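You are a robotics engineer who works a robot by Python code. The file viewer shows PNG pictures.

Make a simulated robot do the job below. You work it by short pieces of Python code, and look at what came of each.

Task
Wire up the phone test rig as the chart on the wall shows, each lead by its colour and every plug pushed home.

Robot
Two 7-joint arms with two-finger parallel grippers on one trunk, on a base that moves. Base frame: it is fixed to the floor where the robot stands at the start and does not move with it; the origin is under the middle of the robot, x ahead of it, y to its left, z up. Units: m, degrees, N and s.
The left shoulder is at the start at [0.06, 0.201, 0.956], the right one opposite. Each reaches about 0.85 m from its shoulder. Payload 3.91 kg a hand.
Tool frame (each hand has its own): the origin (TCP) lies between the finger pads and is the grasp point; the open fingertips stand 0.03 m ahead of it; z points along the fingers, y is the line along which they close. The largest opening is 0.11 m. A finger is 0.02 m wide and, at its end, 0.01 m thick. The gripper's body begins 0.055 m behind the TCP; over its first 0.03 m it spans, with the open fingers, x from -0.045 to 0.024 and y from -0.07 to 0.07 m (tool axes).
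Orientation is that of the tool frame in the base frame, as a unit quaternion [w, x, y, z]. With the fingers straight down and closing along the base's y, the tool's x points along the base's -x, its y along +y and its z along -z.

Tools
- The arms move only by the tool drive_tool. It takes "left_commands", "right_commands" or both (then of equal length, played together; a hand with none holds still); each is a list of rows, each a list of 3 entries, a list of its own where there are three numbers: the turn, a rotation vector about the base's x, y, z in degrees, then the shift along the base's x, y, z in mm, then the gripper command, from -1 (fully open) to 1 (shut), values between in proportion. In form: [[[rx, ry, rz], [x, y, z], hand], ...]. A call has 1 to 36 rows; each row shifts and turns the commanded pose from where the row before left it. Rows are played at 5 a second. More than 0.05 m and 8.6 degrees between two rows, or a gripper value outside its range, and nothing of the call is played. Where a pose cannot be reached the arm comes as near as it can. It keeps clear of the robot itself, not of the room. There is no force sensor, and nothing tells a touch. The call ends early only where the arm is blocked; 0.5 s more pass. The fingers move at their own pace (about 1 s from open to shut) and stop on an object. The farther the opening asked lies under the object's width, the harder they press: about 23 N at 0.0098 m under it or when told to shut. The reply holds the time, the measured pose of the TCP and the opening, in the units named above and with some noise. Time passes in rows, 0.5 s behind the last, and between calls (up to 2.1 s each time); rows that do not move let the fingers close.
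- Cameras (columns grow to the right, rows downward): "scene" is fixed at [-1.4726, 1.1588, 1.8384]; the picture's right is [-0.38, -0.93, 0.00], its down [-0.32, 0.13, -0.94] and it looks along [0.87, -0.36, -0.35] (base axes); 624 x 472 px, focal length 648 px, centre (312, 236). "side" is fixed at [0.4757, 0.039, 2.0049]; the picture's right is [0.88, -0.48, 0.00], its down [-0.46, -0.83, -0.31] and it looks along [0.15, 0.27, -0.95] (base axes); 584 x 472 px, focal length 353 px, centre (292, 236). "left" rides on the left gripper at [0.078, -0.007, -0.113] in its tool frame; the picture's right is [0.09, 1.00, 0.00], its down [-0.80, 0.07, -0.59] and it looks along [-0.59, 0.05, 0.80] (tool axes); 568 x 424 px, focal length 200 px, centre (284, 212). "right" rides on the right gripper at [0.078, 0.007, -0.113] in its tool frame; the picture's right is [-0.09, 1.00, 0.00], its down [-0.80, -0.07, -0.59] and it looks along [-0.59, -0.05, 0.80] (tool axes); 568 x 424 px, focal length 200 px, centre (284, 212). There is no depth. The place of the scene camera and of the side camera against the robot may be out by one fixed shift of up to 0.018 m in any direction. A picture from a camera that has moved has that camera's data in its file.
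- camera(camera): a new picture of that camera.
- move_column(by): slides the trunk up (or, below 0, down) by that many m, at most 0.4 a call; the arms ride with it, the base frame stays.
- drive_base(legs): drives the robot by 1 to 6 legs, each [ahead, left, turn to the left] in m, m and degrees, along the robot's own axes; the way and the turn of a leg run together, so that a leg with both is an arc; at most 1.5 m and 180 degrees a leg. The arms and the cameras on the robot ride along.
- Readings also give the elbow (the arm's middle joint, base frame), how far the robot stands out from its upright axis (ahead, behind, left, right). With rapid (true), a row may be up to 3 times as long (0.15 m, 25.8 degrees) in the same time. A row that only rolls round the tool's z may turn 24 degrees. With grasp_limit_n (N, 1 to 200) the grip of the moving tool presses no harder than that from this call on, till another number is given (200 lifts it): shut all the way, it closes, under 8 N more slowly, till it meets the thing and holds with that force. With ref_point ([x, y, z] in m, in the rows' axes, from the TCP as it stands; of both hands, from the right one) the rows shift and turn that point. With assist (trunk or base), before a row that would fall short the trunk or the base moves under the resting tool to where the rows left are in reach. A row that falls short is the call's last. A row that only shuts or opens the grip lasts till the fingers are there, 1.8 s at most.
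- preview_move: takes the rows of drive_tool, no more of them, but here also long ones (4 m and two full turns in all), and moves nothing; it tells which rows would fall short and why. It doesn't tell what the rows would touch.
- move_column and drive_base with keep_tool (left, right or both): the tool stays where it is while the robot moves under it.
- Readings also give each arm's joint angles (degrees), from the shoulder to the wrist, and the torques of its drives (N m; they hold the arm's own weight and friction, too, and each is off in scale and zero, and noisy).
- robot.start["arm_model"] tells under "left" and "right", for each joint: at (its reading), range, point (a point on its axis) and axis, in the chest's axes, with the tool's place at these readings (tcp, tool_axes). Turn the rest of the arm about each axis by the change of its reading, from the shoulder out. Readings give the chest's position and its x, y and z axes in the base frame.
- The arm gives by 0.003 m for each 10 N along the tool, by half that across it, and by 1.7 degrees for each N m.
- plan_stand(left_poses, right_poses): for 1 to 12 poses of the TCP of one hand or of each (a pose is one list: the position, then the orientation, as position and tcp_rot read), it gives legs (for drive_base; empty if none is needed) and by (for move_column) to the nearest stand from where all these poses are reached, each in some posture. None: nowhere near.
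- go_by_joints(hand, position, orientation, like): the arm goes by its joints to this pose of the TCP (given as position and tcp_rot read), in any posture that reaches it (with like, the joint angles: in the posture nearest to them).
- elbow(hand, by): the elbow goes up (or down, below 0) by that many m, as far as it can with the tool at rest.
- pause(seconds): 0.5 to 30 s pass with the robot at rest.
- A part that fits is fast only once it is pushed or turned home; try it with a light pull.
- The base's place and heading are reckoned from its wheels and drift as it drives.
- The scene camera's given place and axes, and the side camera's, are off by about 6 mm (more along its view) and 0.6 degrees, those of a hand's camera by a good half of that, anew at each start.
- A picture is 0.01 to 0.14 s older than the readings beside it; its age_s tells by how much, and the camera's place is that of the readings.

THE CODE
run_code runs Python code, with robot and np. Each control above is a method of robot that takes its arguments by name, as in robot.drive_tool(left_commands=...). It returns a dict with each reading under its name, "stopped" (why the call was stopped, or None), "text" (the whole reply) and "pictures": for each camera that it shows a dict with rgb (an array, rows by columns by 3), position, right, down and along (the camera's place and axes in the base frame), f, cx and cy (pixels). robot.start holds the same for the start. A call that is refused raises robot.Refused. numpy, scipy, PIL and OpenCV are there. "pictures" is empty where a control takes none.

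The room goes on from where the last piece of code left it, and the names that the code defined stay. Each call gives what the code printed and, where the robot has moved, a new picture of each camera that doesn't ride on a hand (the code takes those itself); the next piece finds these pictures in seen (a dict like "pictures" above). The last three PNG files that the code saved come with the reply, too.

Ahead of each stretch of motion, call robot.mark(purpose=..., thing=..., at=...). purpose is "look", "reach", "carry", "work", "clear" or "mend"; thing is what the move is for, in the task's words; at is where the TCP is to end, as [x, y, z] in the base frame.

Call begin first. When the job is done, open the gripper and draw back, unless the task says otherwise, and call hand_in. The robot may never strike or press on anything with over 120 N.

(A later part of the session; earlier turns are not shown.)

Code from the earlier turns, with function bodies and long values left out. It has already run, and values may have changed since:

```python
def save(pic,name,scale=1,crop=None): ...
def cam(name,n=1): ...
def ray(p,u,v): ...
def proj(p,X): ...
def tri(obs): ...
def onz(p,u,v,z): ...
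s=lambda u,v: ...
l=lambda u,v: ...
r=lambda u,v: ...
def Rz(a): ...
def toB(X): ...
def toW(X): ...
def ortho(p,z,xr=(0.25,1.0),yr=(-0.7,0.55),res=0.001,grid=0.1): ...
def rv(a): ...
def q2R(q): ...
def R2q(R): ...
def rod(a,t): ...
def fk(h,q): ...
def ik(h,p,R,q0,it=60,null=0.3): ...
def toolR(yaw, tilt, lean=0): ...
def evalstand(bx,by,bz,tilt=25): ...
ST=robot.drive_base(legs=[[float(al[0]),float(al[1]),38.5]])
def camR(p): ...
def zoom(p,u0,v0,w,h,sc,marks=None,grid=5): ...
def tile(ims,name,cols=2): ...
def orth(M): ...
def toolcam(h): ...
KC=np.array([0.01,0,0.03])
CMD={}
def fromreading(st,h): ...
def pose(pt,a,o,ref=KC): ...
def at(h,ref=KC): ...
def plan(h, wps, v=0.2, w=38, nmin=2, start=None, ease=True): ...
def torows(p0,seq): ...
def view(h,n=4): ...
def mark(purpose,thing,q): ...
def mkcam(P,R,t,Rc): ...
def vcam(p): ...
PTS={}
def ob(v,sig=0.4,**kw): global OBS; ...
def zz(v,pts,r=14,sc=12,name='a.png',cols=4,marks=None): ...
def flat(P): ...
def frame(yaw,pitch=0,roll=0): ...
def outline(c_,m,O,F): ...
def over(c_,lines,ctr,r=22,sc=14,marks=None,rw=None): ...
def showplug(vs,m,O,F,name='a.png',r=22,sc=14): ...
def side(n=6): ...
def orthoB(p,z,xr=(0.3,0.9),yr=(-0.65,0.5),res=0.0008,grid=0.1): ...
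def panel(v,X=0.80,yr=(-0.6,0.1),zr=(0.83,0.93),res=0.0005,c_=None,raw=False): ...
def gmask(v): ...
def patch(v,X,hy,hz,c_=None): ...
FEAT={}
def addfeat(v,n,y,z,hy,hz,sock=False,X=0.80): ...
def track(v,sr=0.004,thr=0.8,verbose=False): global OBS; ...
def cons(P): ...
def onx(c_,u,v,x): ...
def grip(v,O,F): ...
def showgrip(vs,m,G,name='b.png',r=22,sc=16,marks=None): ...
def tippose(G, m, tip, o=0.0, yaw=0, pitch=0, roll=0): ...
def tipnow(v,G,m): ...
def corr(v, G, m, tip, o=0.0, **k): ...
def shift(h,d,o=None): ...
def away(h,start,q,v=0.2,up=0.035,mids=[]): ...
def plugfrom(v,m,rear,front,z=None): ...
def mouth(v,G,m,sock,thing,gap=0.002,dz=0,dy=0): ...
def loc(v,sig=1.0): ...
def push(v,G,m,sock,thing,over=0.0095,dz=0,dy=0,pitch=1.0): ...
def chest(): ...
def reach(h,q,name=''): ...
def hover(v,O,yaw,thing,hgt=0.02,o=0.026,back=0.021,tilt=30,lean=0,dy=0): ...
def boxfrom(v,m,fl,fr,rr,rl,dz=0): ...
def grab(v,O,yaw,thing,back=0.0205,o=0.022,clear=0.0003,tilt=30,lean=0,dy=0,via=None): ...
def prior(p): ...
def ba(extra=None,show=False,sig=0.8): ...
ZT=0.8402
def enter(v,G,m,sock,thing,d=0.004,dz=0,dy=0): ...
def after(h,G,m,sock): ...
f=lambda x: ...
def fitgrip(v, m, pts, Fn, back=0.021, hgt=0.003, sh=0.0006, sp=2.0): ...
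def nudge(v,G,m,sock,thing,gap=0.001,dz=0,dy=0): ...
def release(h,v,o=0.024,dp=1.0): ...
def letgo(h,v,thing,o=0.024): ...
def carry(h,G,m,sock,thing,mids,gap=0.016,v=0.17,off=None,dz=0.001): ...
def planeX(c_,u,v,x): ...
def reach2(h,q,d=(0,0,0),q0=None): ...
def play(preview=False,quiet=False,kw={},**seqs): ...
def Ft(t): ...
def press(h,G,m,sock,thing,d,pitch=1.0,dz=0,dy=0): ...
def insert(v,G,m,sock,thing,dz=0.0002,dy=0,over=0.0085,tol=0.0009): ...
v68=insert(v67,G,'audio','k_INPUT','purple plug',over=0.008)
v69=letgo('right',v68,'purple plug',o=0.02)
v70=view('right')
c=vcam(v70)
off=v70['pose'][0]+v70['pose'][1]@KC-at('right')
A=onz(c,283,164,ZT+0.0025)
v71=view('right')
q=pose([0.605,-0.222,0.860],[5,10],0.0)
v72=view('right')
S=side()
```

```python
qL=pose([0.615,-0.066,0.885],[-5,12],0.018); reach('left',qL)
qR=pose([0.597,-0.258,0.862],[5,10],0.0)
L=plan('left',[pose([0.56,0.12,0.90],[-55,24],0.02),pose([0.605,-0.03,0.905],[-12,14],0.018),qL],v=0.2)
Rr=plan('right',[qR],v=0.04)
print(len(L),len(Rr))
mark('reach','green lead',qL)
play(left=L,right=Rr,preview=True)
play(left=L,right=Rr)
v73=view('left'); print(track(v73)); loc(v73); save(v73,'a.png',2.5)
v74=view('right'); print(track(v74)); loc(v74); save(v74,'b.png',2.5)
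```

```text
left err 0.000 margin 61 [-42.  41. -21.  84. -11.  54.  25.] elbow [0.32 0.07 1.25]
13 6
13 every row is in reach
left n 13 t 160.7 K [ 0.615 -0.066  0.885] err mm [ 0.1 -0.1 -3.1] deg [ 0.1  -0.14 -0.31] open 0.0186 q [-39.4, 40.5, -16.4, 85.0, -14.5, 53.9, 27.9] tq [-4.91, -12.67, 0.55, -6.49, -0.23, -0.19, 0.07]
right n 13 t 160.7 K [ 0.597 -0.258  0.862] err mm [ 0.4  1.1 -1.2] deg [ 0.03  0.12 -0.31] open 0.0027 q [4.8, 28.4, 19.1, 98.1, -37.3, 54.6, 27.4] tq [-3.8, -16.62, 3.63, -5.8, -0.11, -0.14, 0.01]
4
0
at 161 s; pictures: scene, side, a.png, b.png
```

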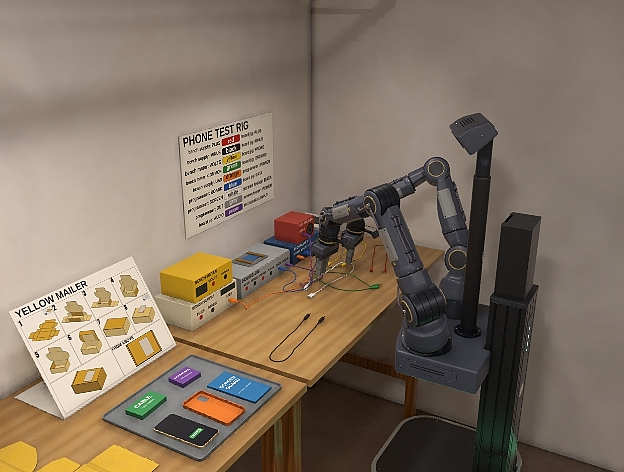

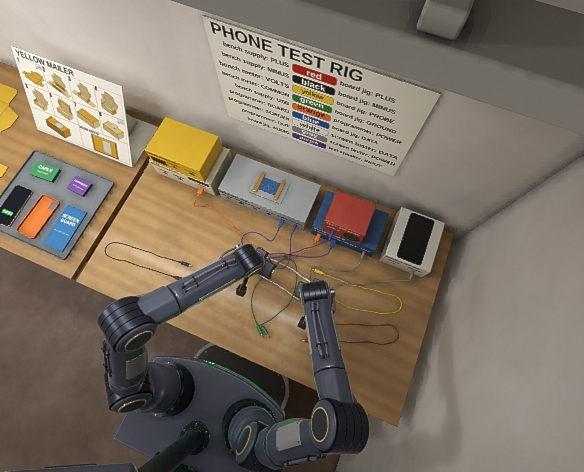

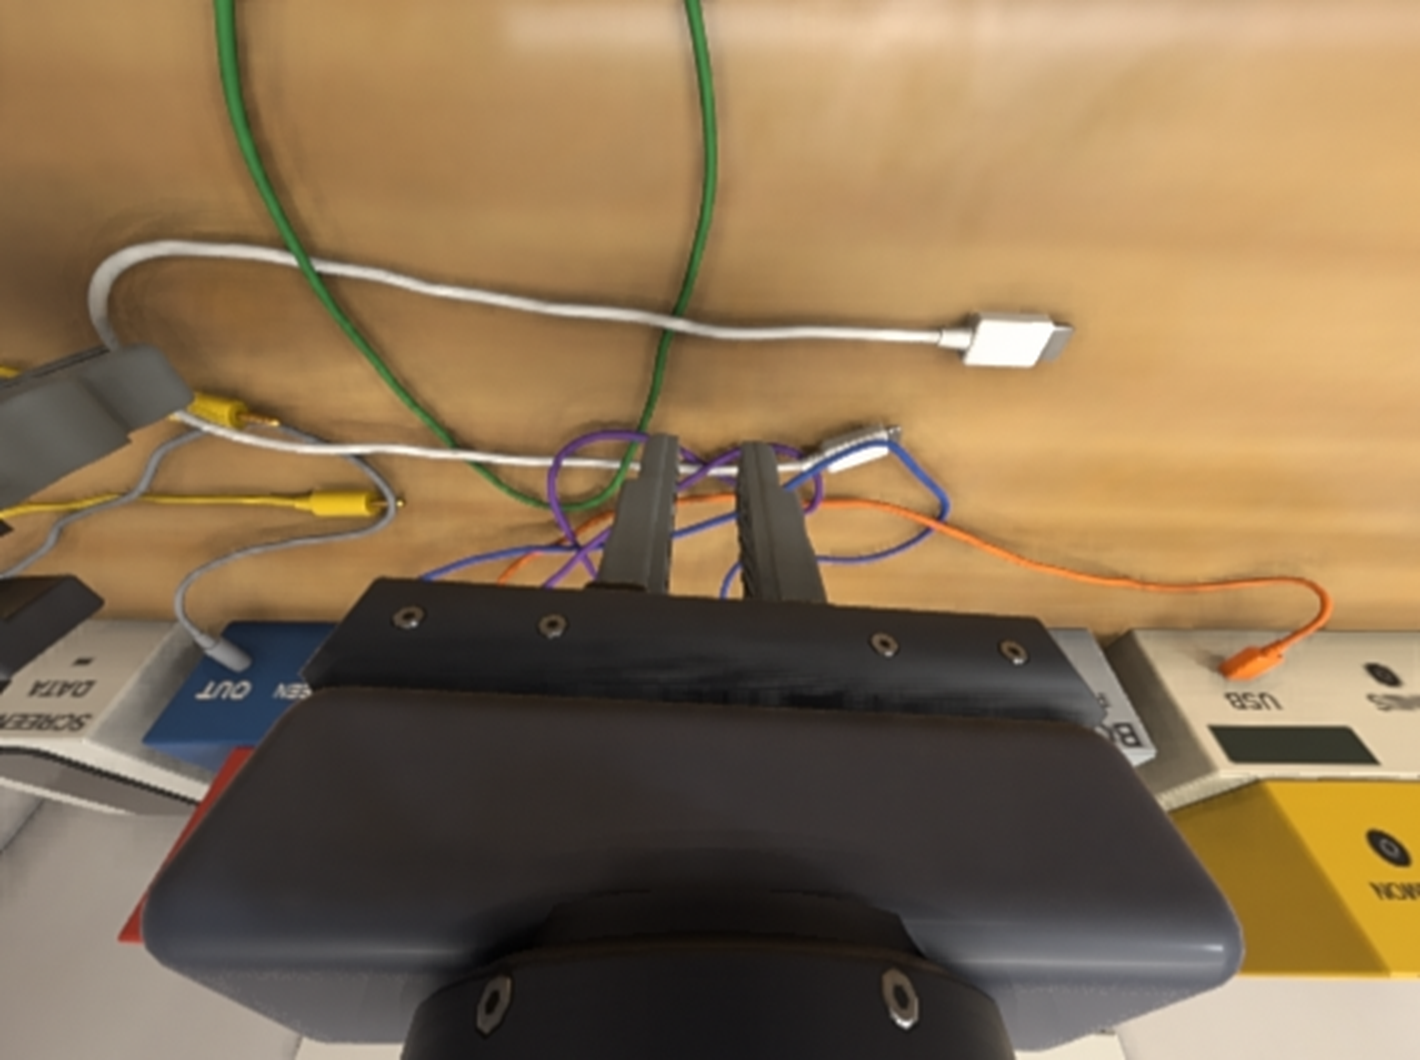

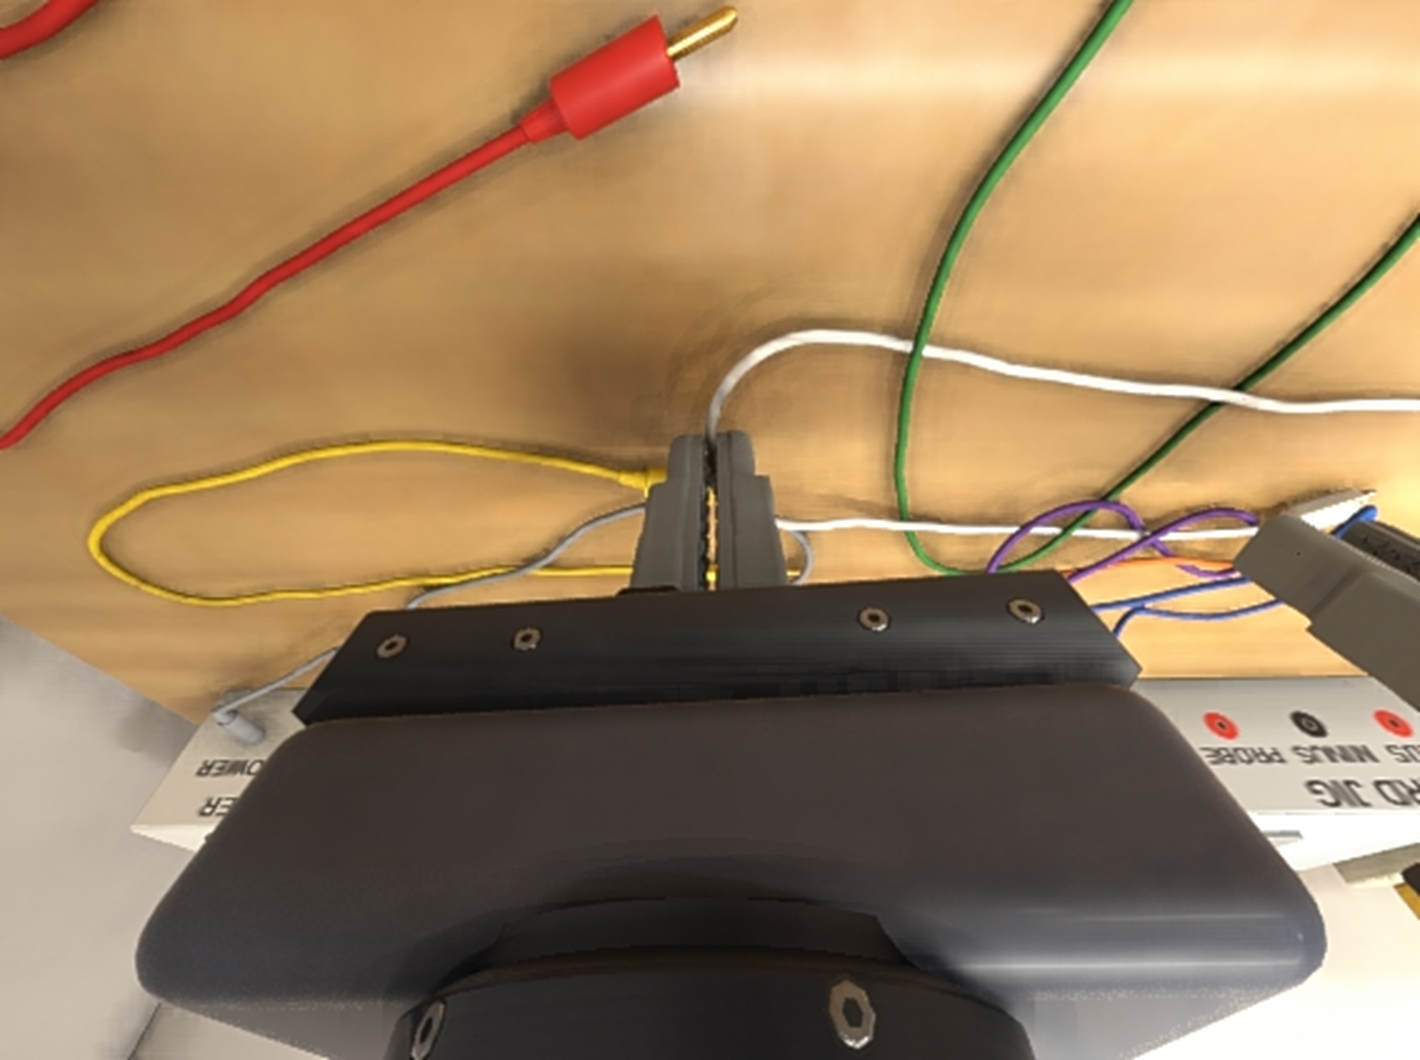

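```python
c=vcam(v73)
for p in [(269.5,129.5),(266,140),(263,152),(259,166)]: print(onz(c,*p,ZT+0.002), onz(c,*p,ZT+0.005))
print('A plug',onz(c,390,135,ZT+0.004), 'C plug',onz(c,330,184,ZT+0.006))
c2=vcam(v74)
print('purple loop',tri([(c,(243,173)),(c2,(440,202))]) if False else '')
for z in (0.85,0.86,0.87): print(z,onz(c,243,173,z),onz(c2,440,202,z))
off=v73['pose'][0]+v73['pose'][1]@KC-at('left'); print(off)
```

```text
[ 0.5984 -0.0789  0.8422] [ 0.5969 -0.0786  0.8452]
[ 0.6081 -0.0826  0.8422] [ 0.6064 -0.0822  0.8452]
[ 0.6202 -0.0863  0.8422] [ 0.6183 -0.0859  0.8452]
[ 0.6361 -0.0916  0.8422] [ 0.6339 -0.0911  0.8452]
A plug [0.602  0.0247 0.8442] C plug [ 0.6557 -0.018   0.8462]
purple loop 
0.85 [ 0.6388 -0.1069  0.85  ] [ 0.6403 -0.1069  0.85  ]
0.86 [ 0.6311 -0.1042  0.86  ] [ 0.6307 -0.1177  0.86  ]
0.87 [ 0.6233 -0.1015  0.87  ] [ 0.6212 -0.1286  0.87  ]
[ 0.0001  0.0002 -0.0023]
at 161 s; pictures: none, as the robot has not moved
```

```python
q=pose([0.6125,-0.0838,ZT+0.0008],[-17,12],0.014)
mark('reach','green lead',q)
play(left=plan('left',[pose([0.6125,-0.083,0.86],[-16,12],0.014),dict(q,v=0.05)],v=0.09)+[dict(q,o=0.0)])
print(ST['left_opening'])
if ST['left_opening']>0.0018:
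    qR=pose([0.585,-0.325,0.864],[5,10],0.0)
    mark('work','white lead',qR)
    play(right=plan('right',[qR],v=0.06))
v75=view('left'); print(track(v75)); loc(v75); save(v75,'a.png',2.5)
v76=view('right'); print(track(v76)); loc(v76); save(v76,'b.png',2.5)
```

```text
left n 6 t 162.6 K [ 0.6125 -0.0838  0.841 ] err mm [ 0.4 -0.5 -0.8] deg [ 0.16  0.14 -0.06] open 0.0026 q [-36.4, 44.1, -12.3, 87.3, -15.3, 47.5, 18.8] tq [-4.8, -13.63, 0.75, -6.28, -0.23, -0.22, 0.06]
0.0026
right n 7 t 165.1 K [ 0.585 -0.325  0.864] err mm [-2.3  0.1 -1.7] deg [-0.04  0.26 -0.31] open 0.0027 q [13.7, 22.9, 18.2, 100.5, -33.9, 53.0, 16.0] tq [-3.1, -16.99, 3.28, -5.44, -0.09, -0.25, 0.02]
4
0
at 165 s; pictures: scene, side, a.png, b.png
```

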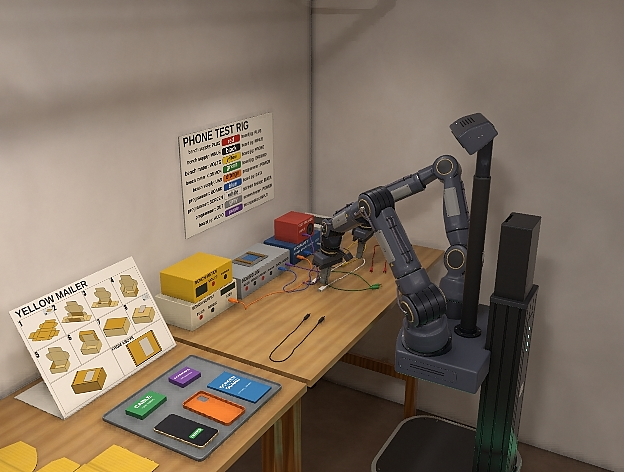

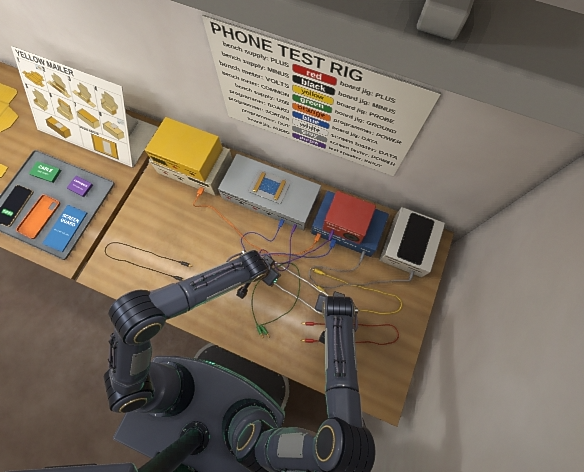

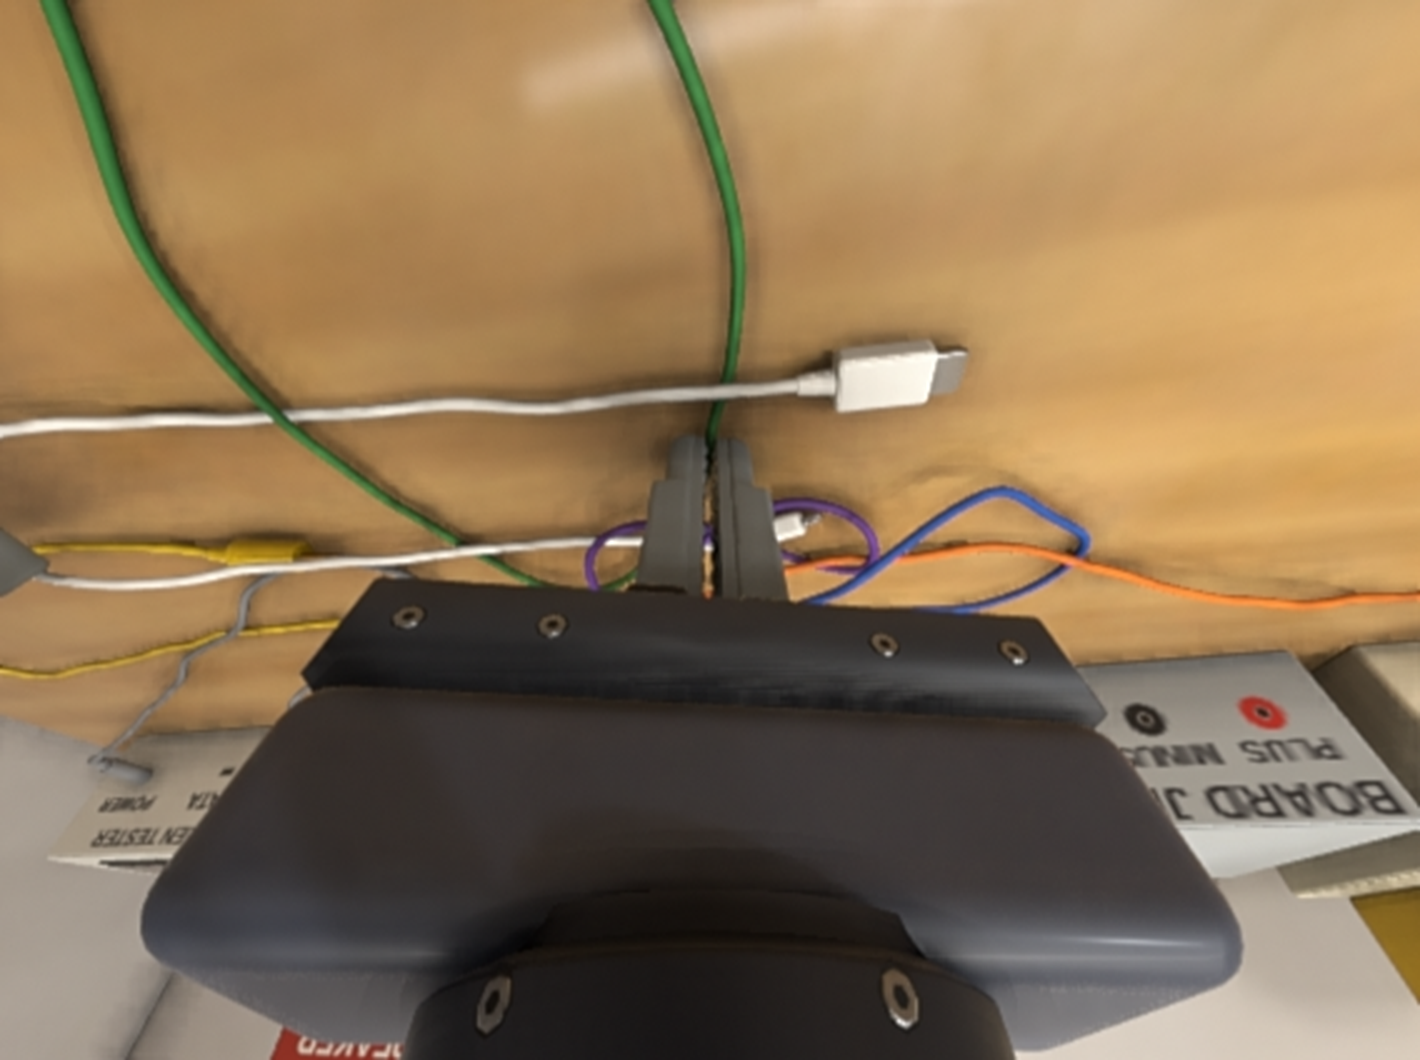

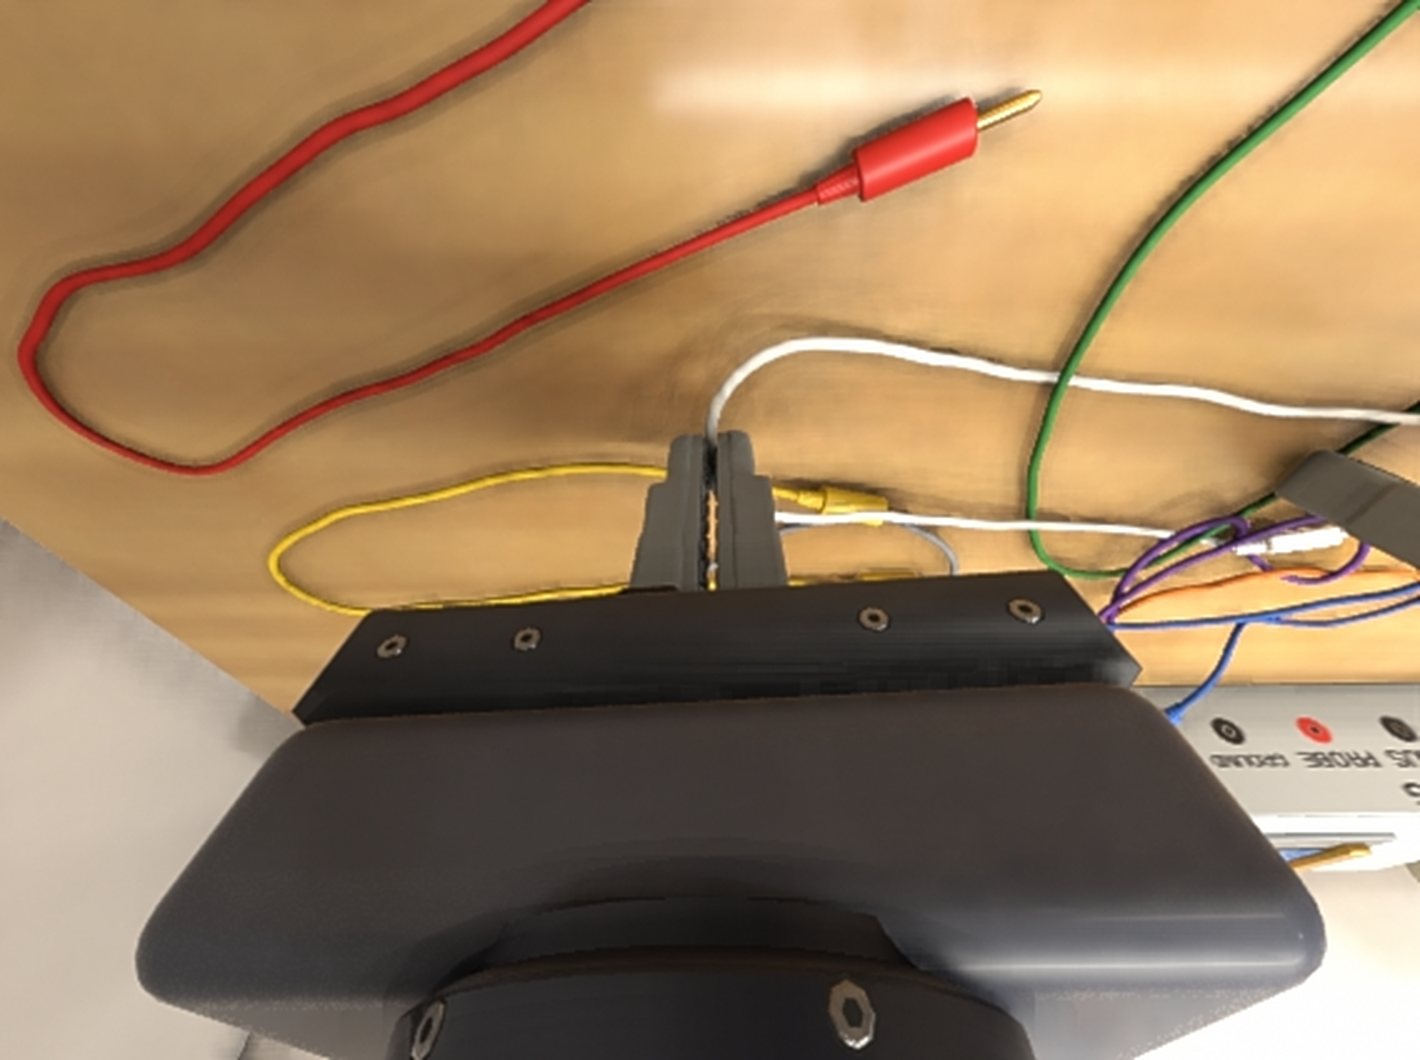

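```python
qR=pose([0.578,-0.405,0.868],[5,10],0.0)
mark('work','white lead',qR)
play(right=plan('right',[qR],v=0.07))
v77=view('left'); print(track(v77)); loc(v77); save(v77,'a.png',2.5)
S=side(); orthoB(S,ZT+0.006,xr=(0.4,0.82),yr=(-0.5,0.1),res=0.0004,grid=0.05).save('c.png')
```

```text
right n 7 t 166.8 K [ 0.578 -0.405  0.868] err mm [-2.3  1.1 -1. ] deg [-0.04  0.26 -0.31] open 0.0027 q [23.5, 20.0, 16.8, 98.0, -29.2, 53.2, 1.1] tq [-3.2, -17.55, 3.23, -6.08, -0.06, -0.17, -0.05]
4
at 167 s; pictures: scene, side, a.png, c.png
```

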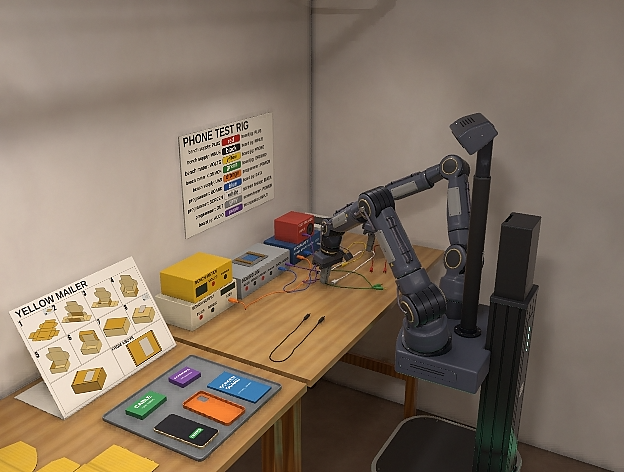

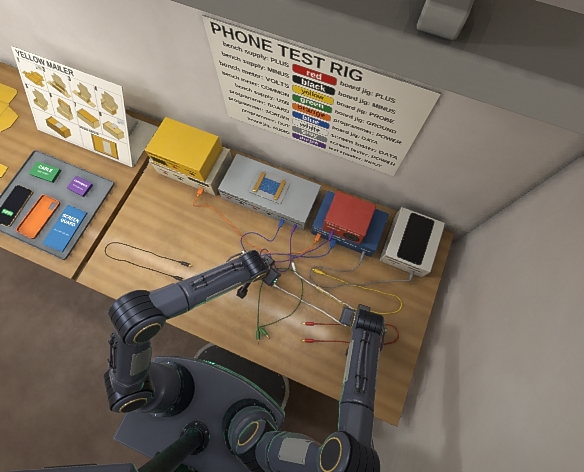

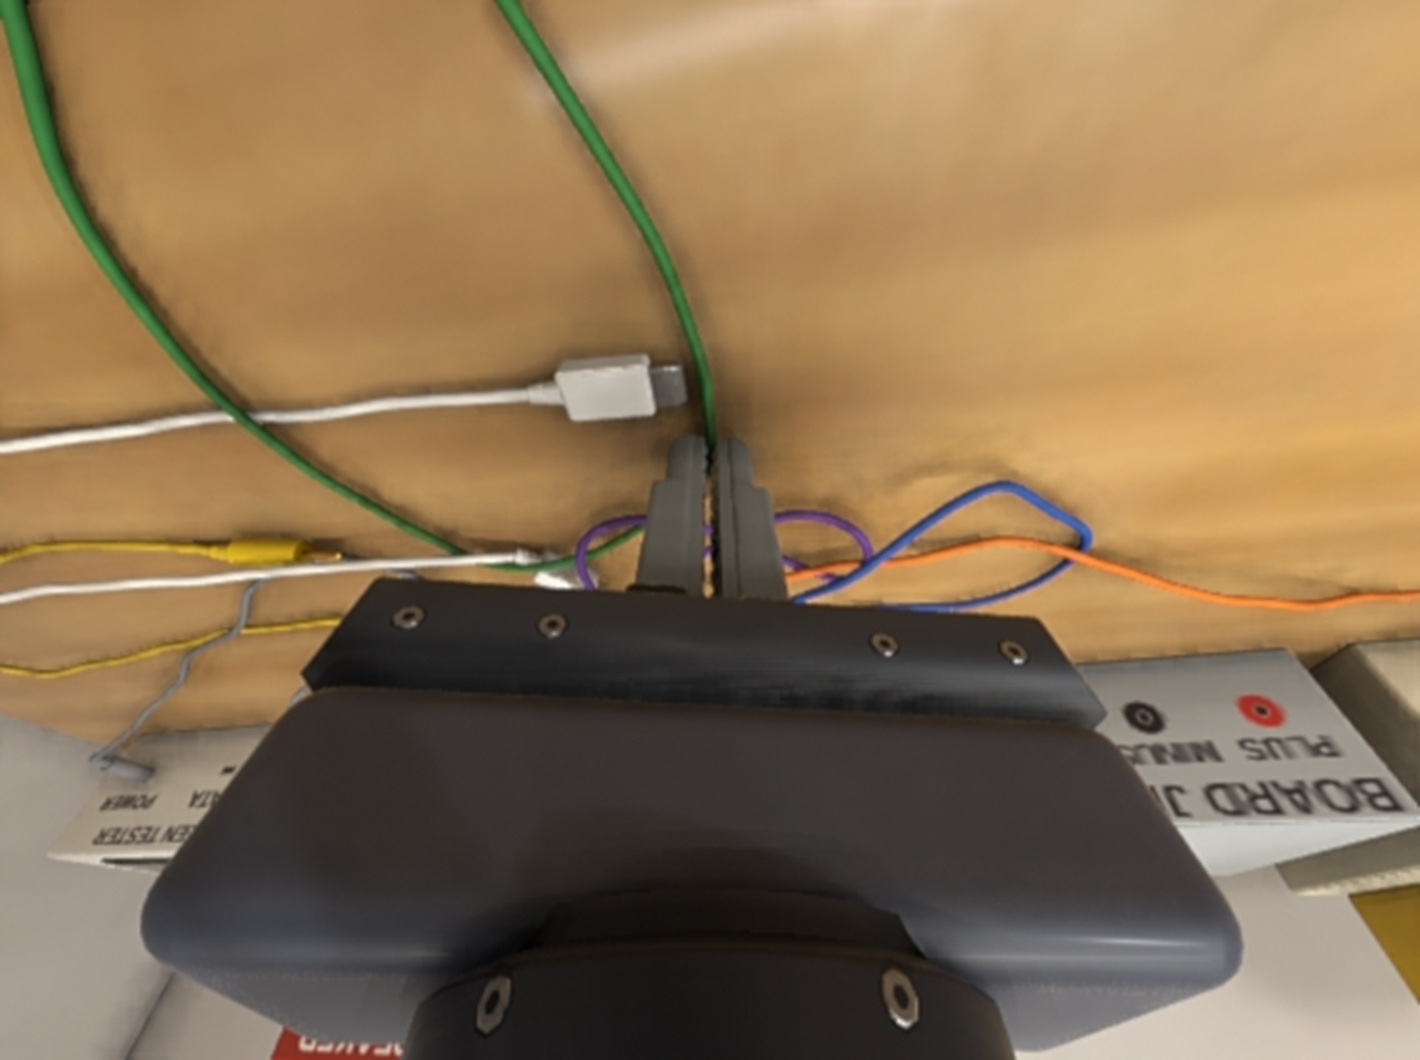

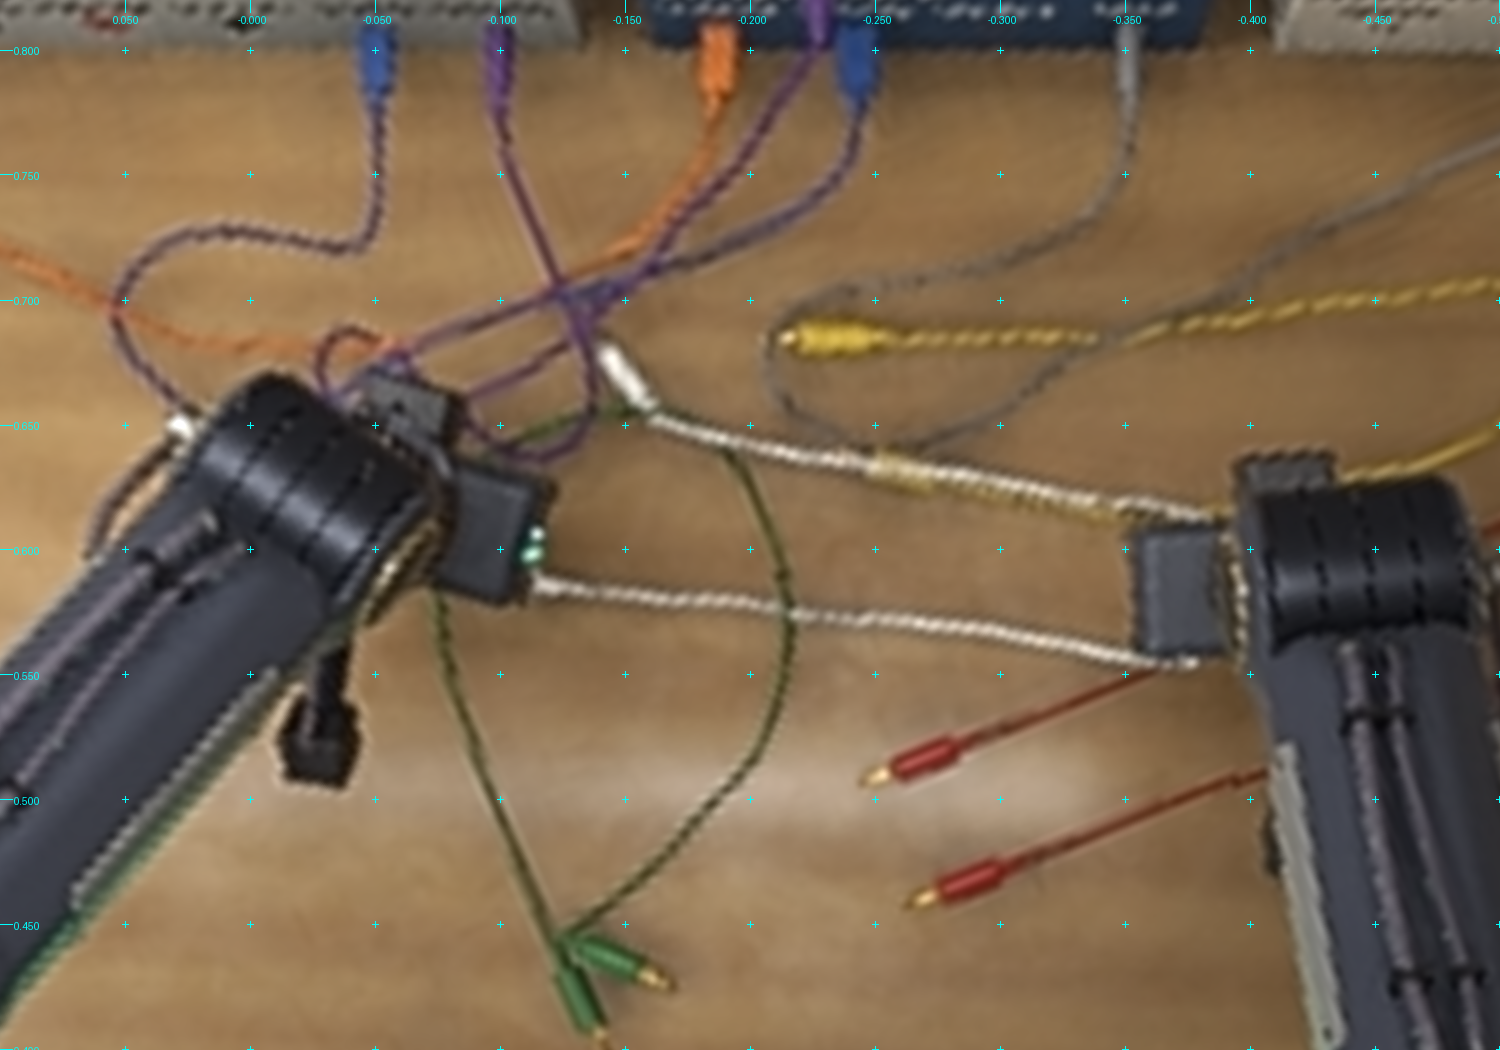

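```python
qR=pose([0.574,-0.460,0.868],[5,10],0.0)
qL=pose([0.612,-0.045,0.868],[-25,14],0.0)
mark('work','white lead',qR)
play(right=plan('right',[qR],v=0.06),left=plan('left',[pose([0.6125,-0.075,0.86],[-19,12],0.0),qL],v=0.055))
v78=view('left'); print(track(v78)); loc(v78); save(v78,'a.png',2.5)
S=side(); orthoB(S,ZT+0.006,xr=(0.4,0.82),yr=(-0.5,0.1),res=0.0004,grid=0.05).save('c.png')
```

```text
right n 6 t 169.2 K [ 0.574 -0.46   0.868] err mm [-0.2 -0.2 -1.1] deg [ 0.03  0.12 -0.31] open 0.0027 q [29.8, 19.9, 15.7, 94.2, -26.0, 54.1, -8.9] tq [-2.89, -17.5, 3.36, -5.78, 0.02, -0.24, -0.02]
left n 6 t 169.2 K [ 0.612 -0.045  0.868] err mm [-0.1 -0.1  0.7] deg [ 0.22  0.14 -0.19] open 0.0026 q [-31.5, 36.9, -9.9, 91.1, -16.4, 47.5, 7.0] tq [-4.63, -12.16, 1.14, -6.37, -0.25, -0.32, 0.06]
5
at 169 s; pictures: scene, side, a.png, c.png
```

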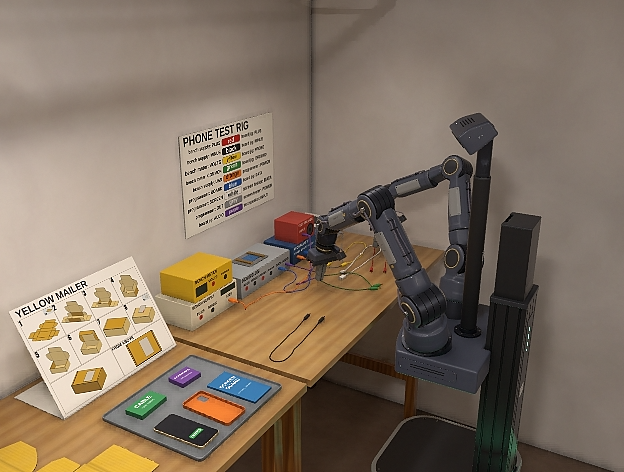

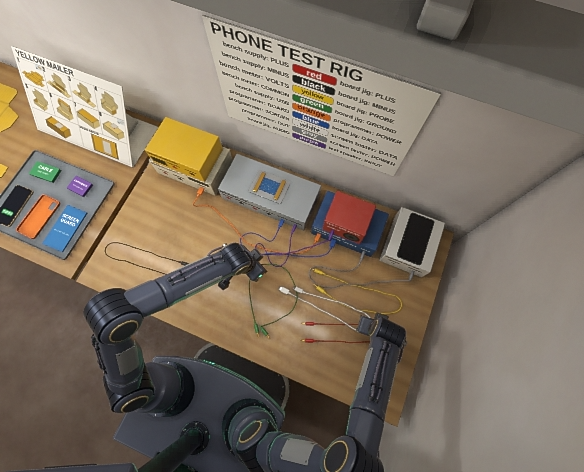

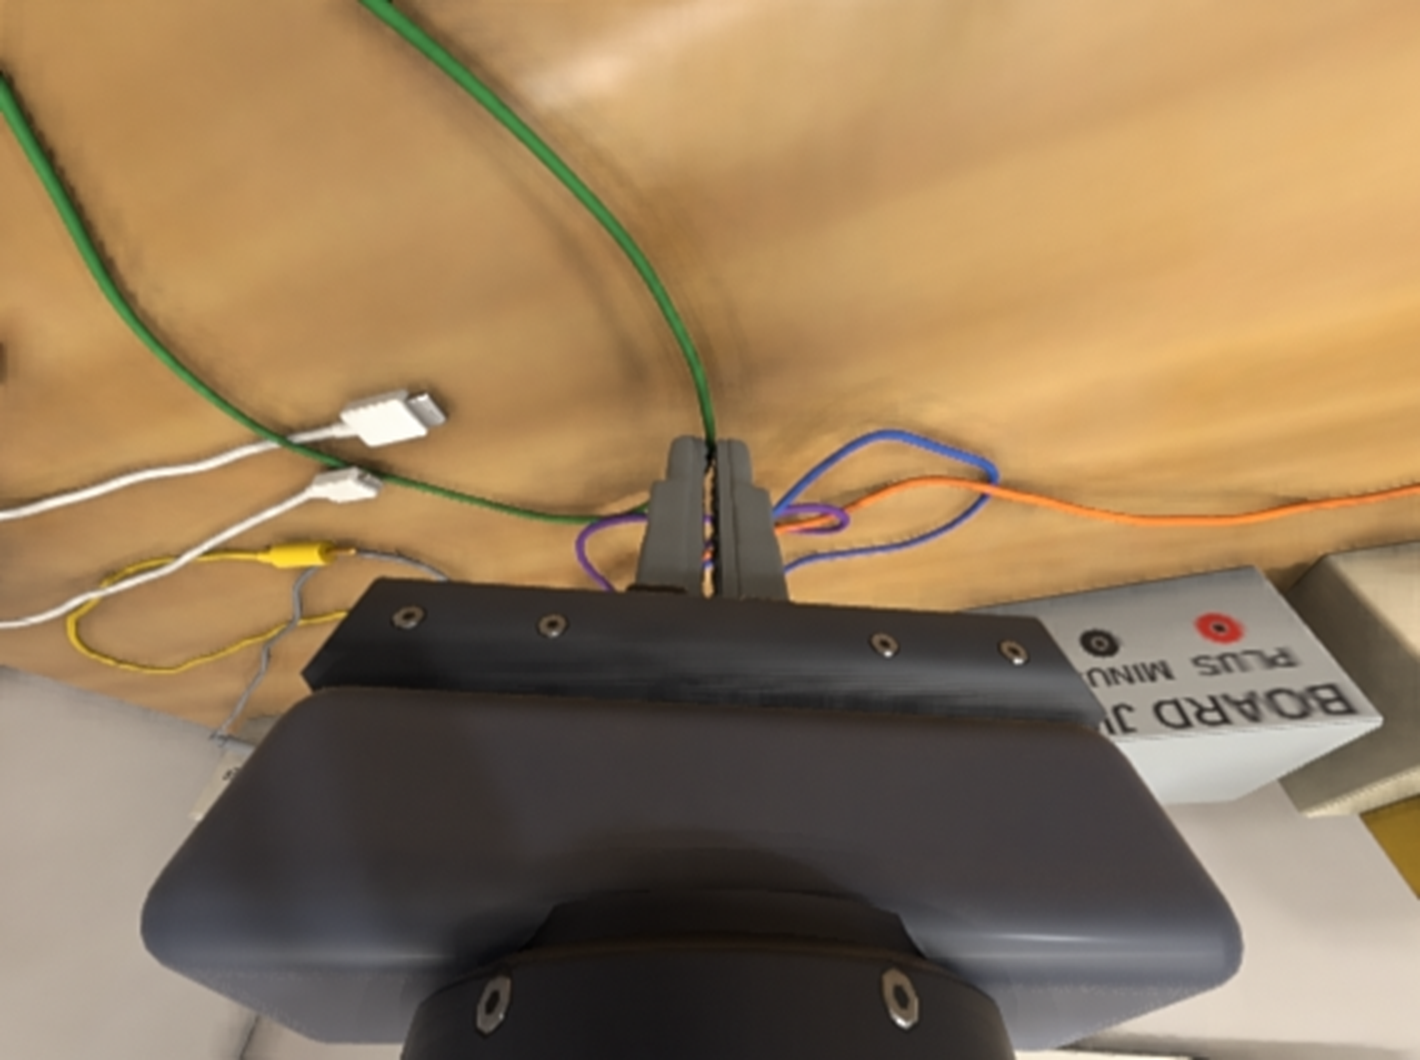

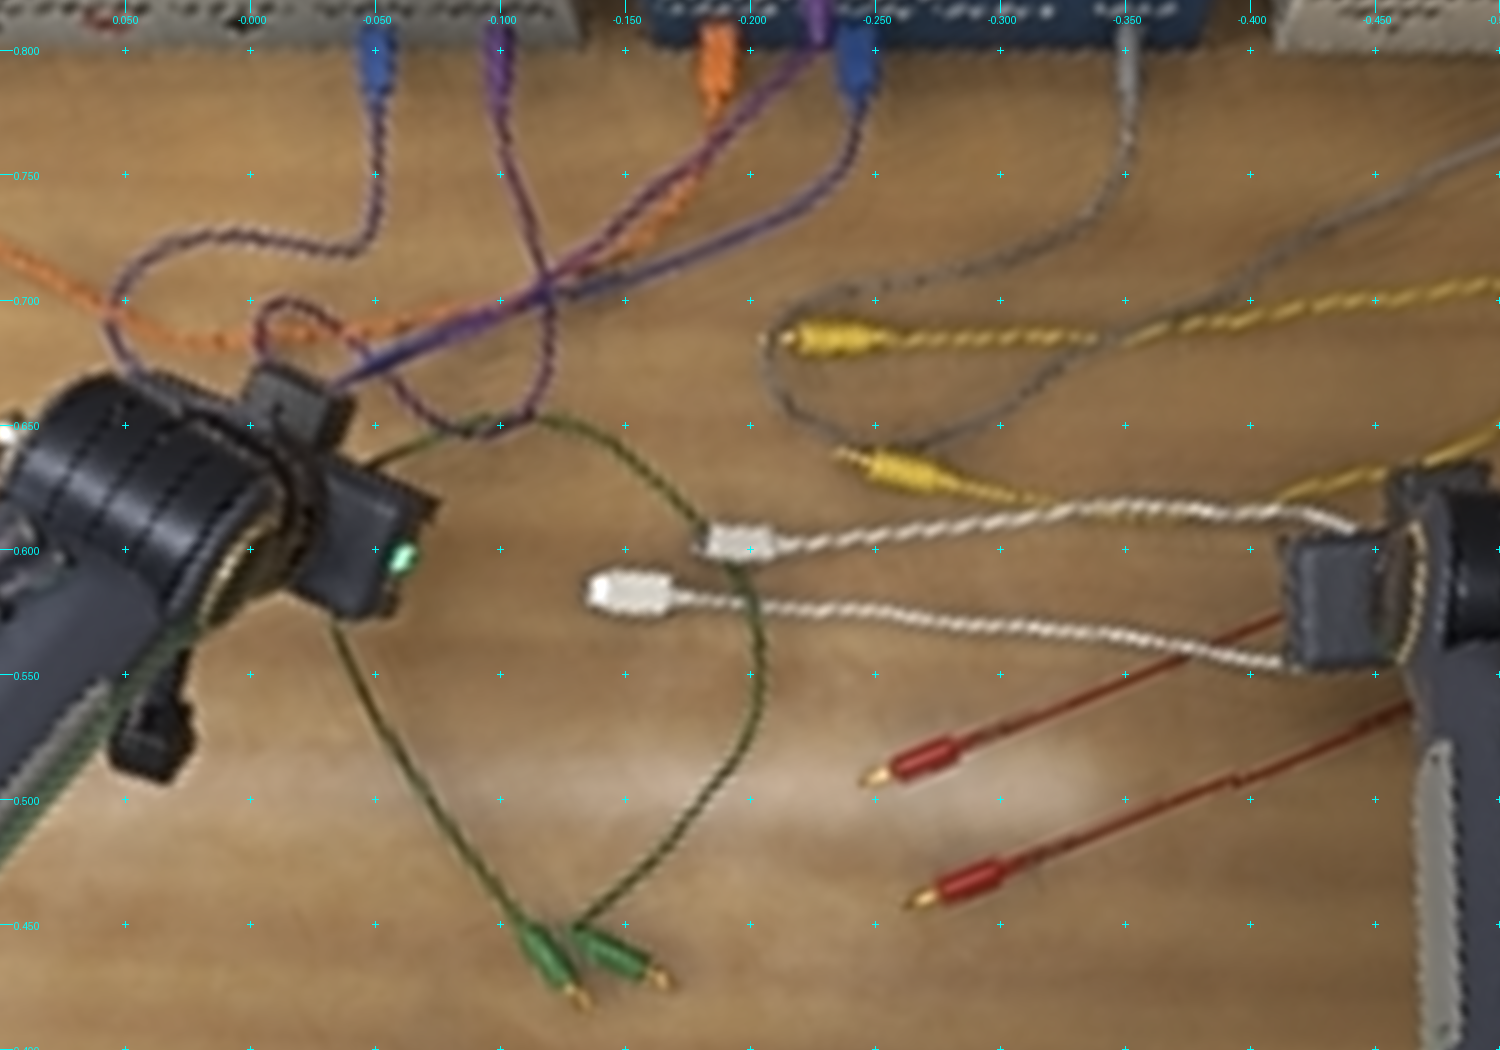

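```python
qR=pose([0.566,-0.488,0.856],[5,10],0.0)
qL=pose([0.555,0.070,0.848],[-35,18],0.0)
L=plan('left',[pose([0.595,0.0,0.90],[-28,15],0.0),pose([0.57,0.075,0.95],[-33,17],0.0),pose([0.558,0.08,0.89],[-35,18],0.0),dict(qL,v=0.1)],v=0.11)
Rr=plan('right',[qR],v=0.03)
mark('carry','green lead',qL)
play(right=Rr,left=L)
v79=view('left'); print(track(v79)); loc(v79); save(v79,'a.png',2.5)
S=side(); orthoB(S,ZT+0.006,xr=(0.36,0.82),yr=(-0.6,0.2),res=0.0005,grid=0.05).save('c.png')
v80=view('right'); print(track(v80)); loc(v80); save(v80,'b.png',2)
```

```text
right n 13 t 172.2 K [ 0.566 -0.488  0.856] err mm [-1.2  1.  -0.5] deg [ 0.03  0.12 -0.31] open 0.0027 q [33.6, 20.4, 14.8, 93.6, -24.6, 52.6, -14.0] tq [-2.88, -17.98, 3.39, -5.82, 0.06, -0.22, -0.08]
left n 13 t 172.2 K [0.555 0.07  0.848] err mm [-0.3 -1.2 -2.1] deg [-0.    0.05 -0.27] open 0.0026 q [-16.7, 20.7, -9.2, 112.8, -14.3, 34.5, -18.5] tq [-3.51, -9.4, 1.65, -5.51, -0.01, -0.33, 0.0]
0
0
at 175 s; pictures: scene, side, a.png, c.png, b.png
```

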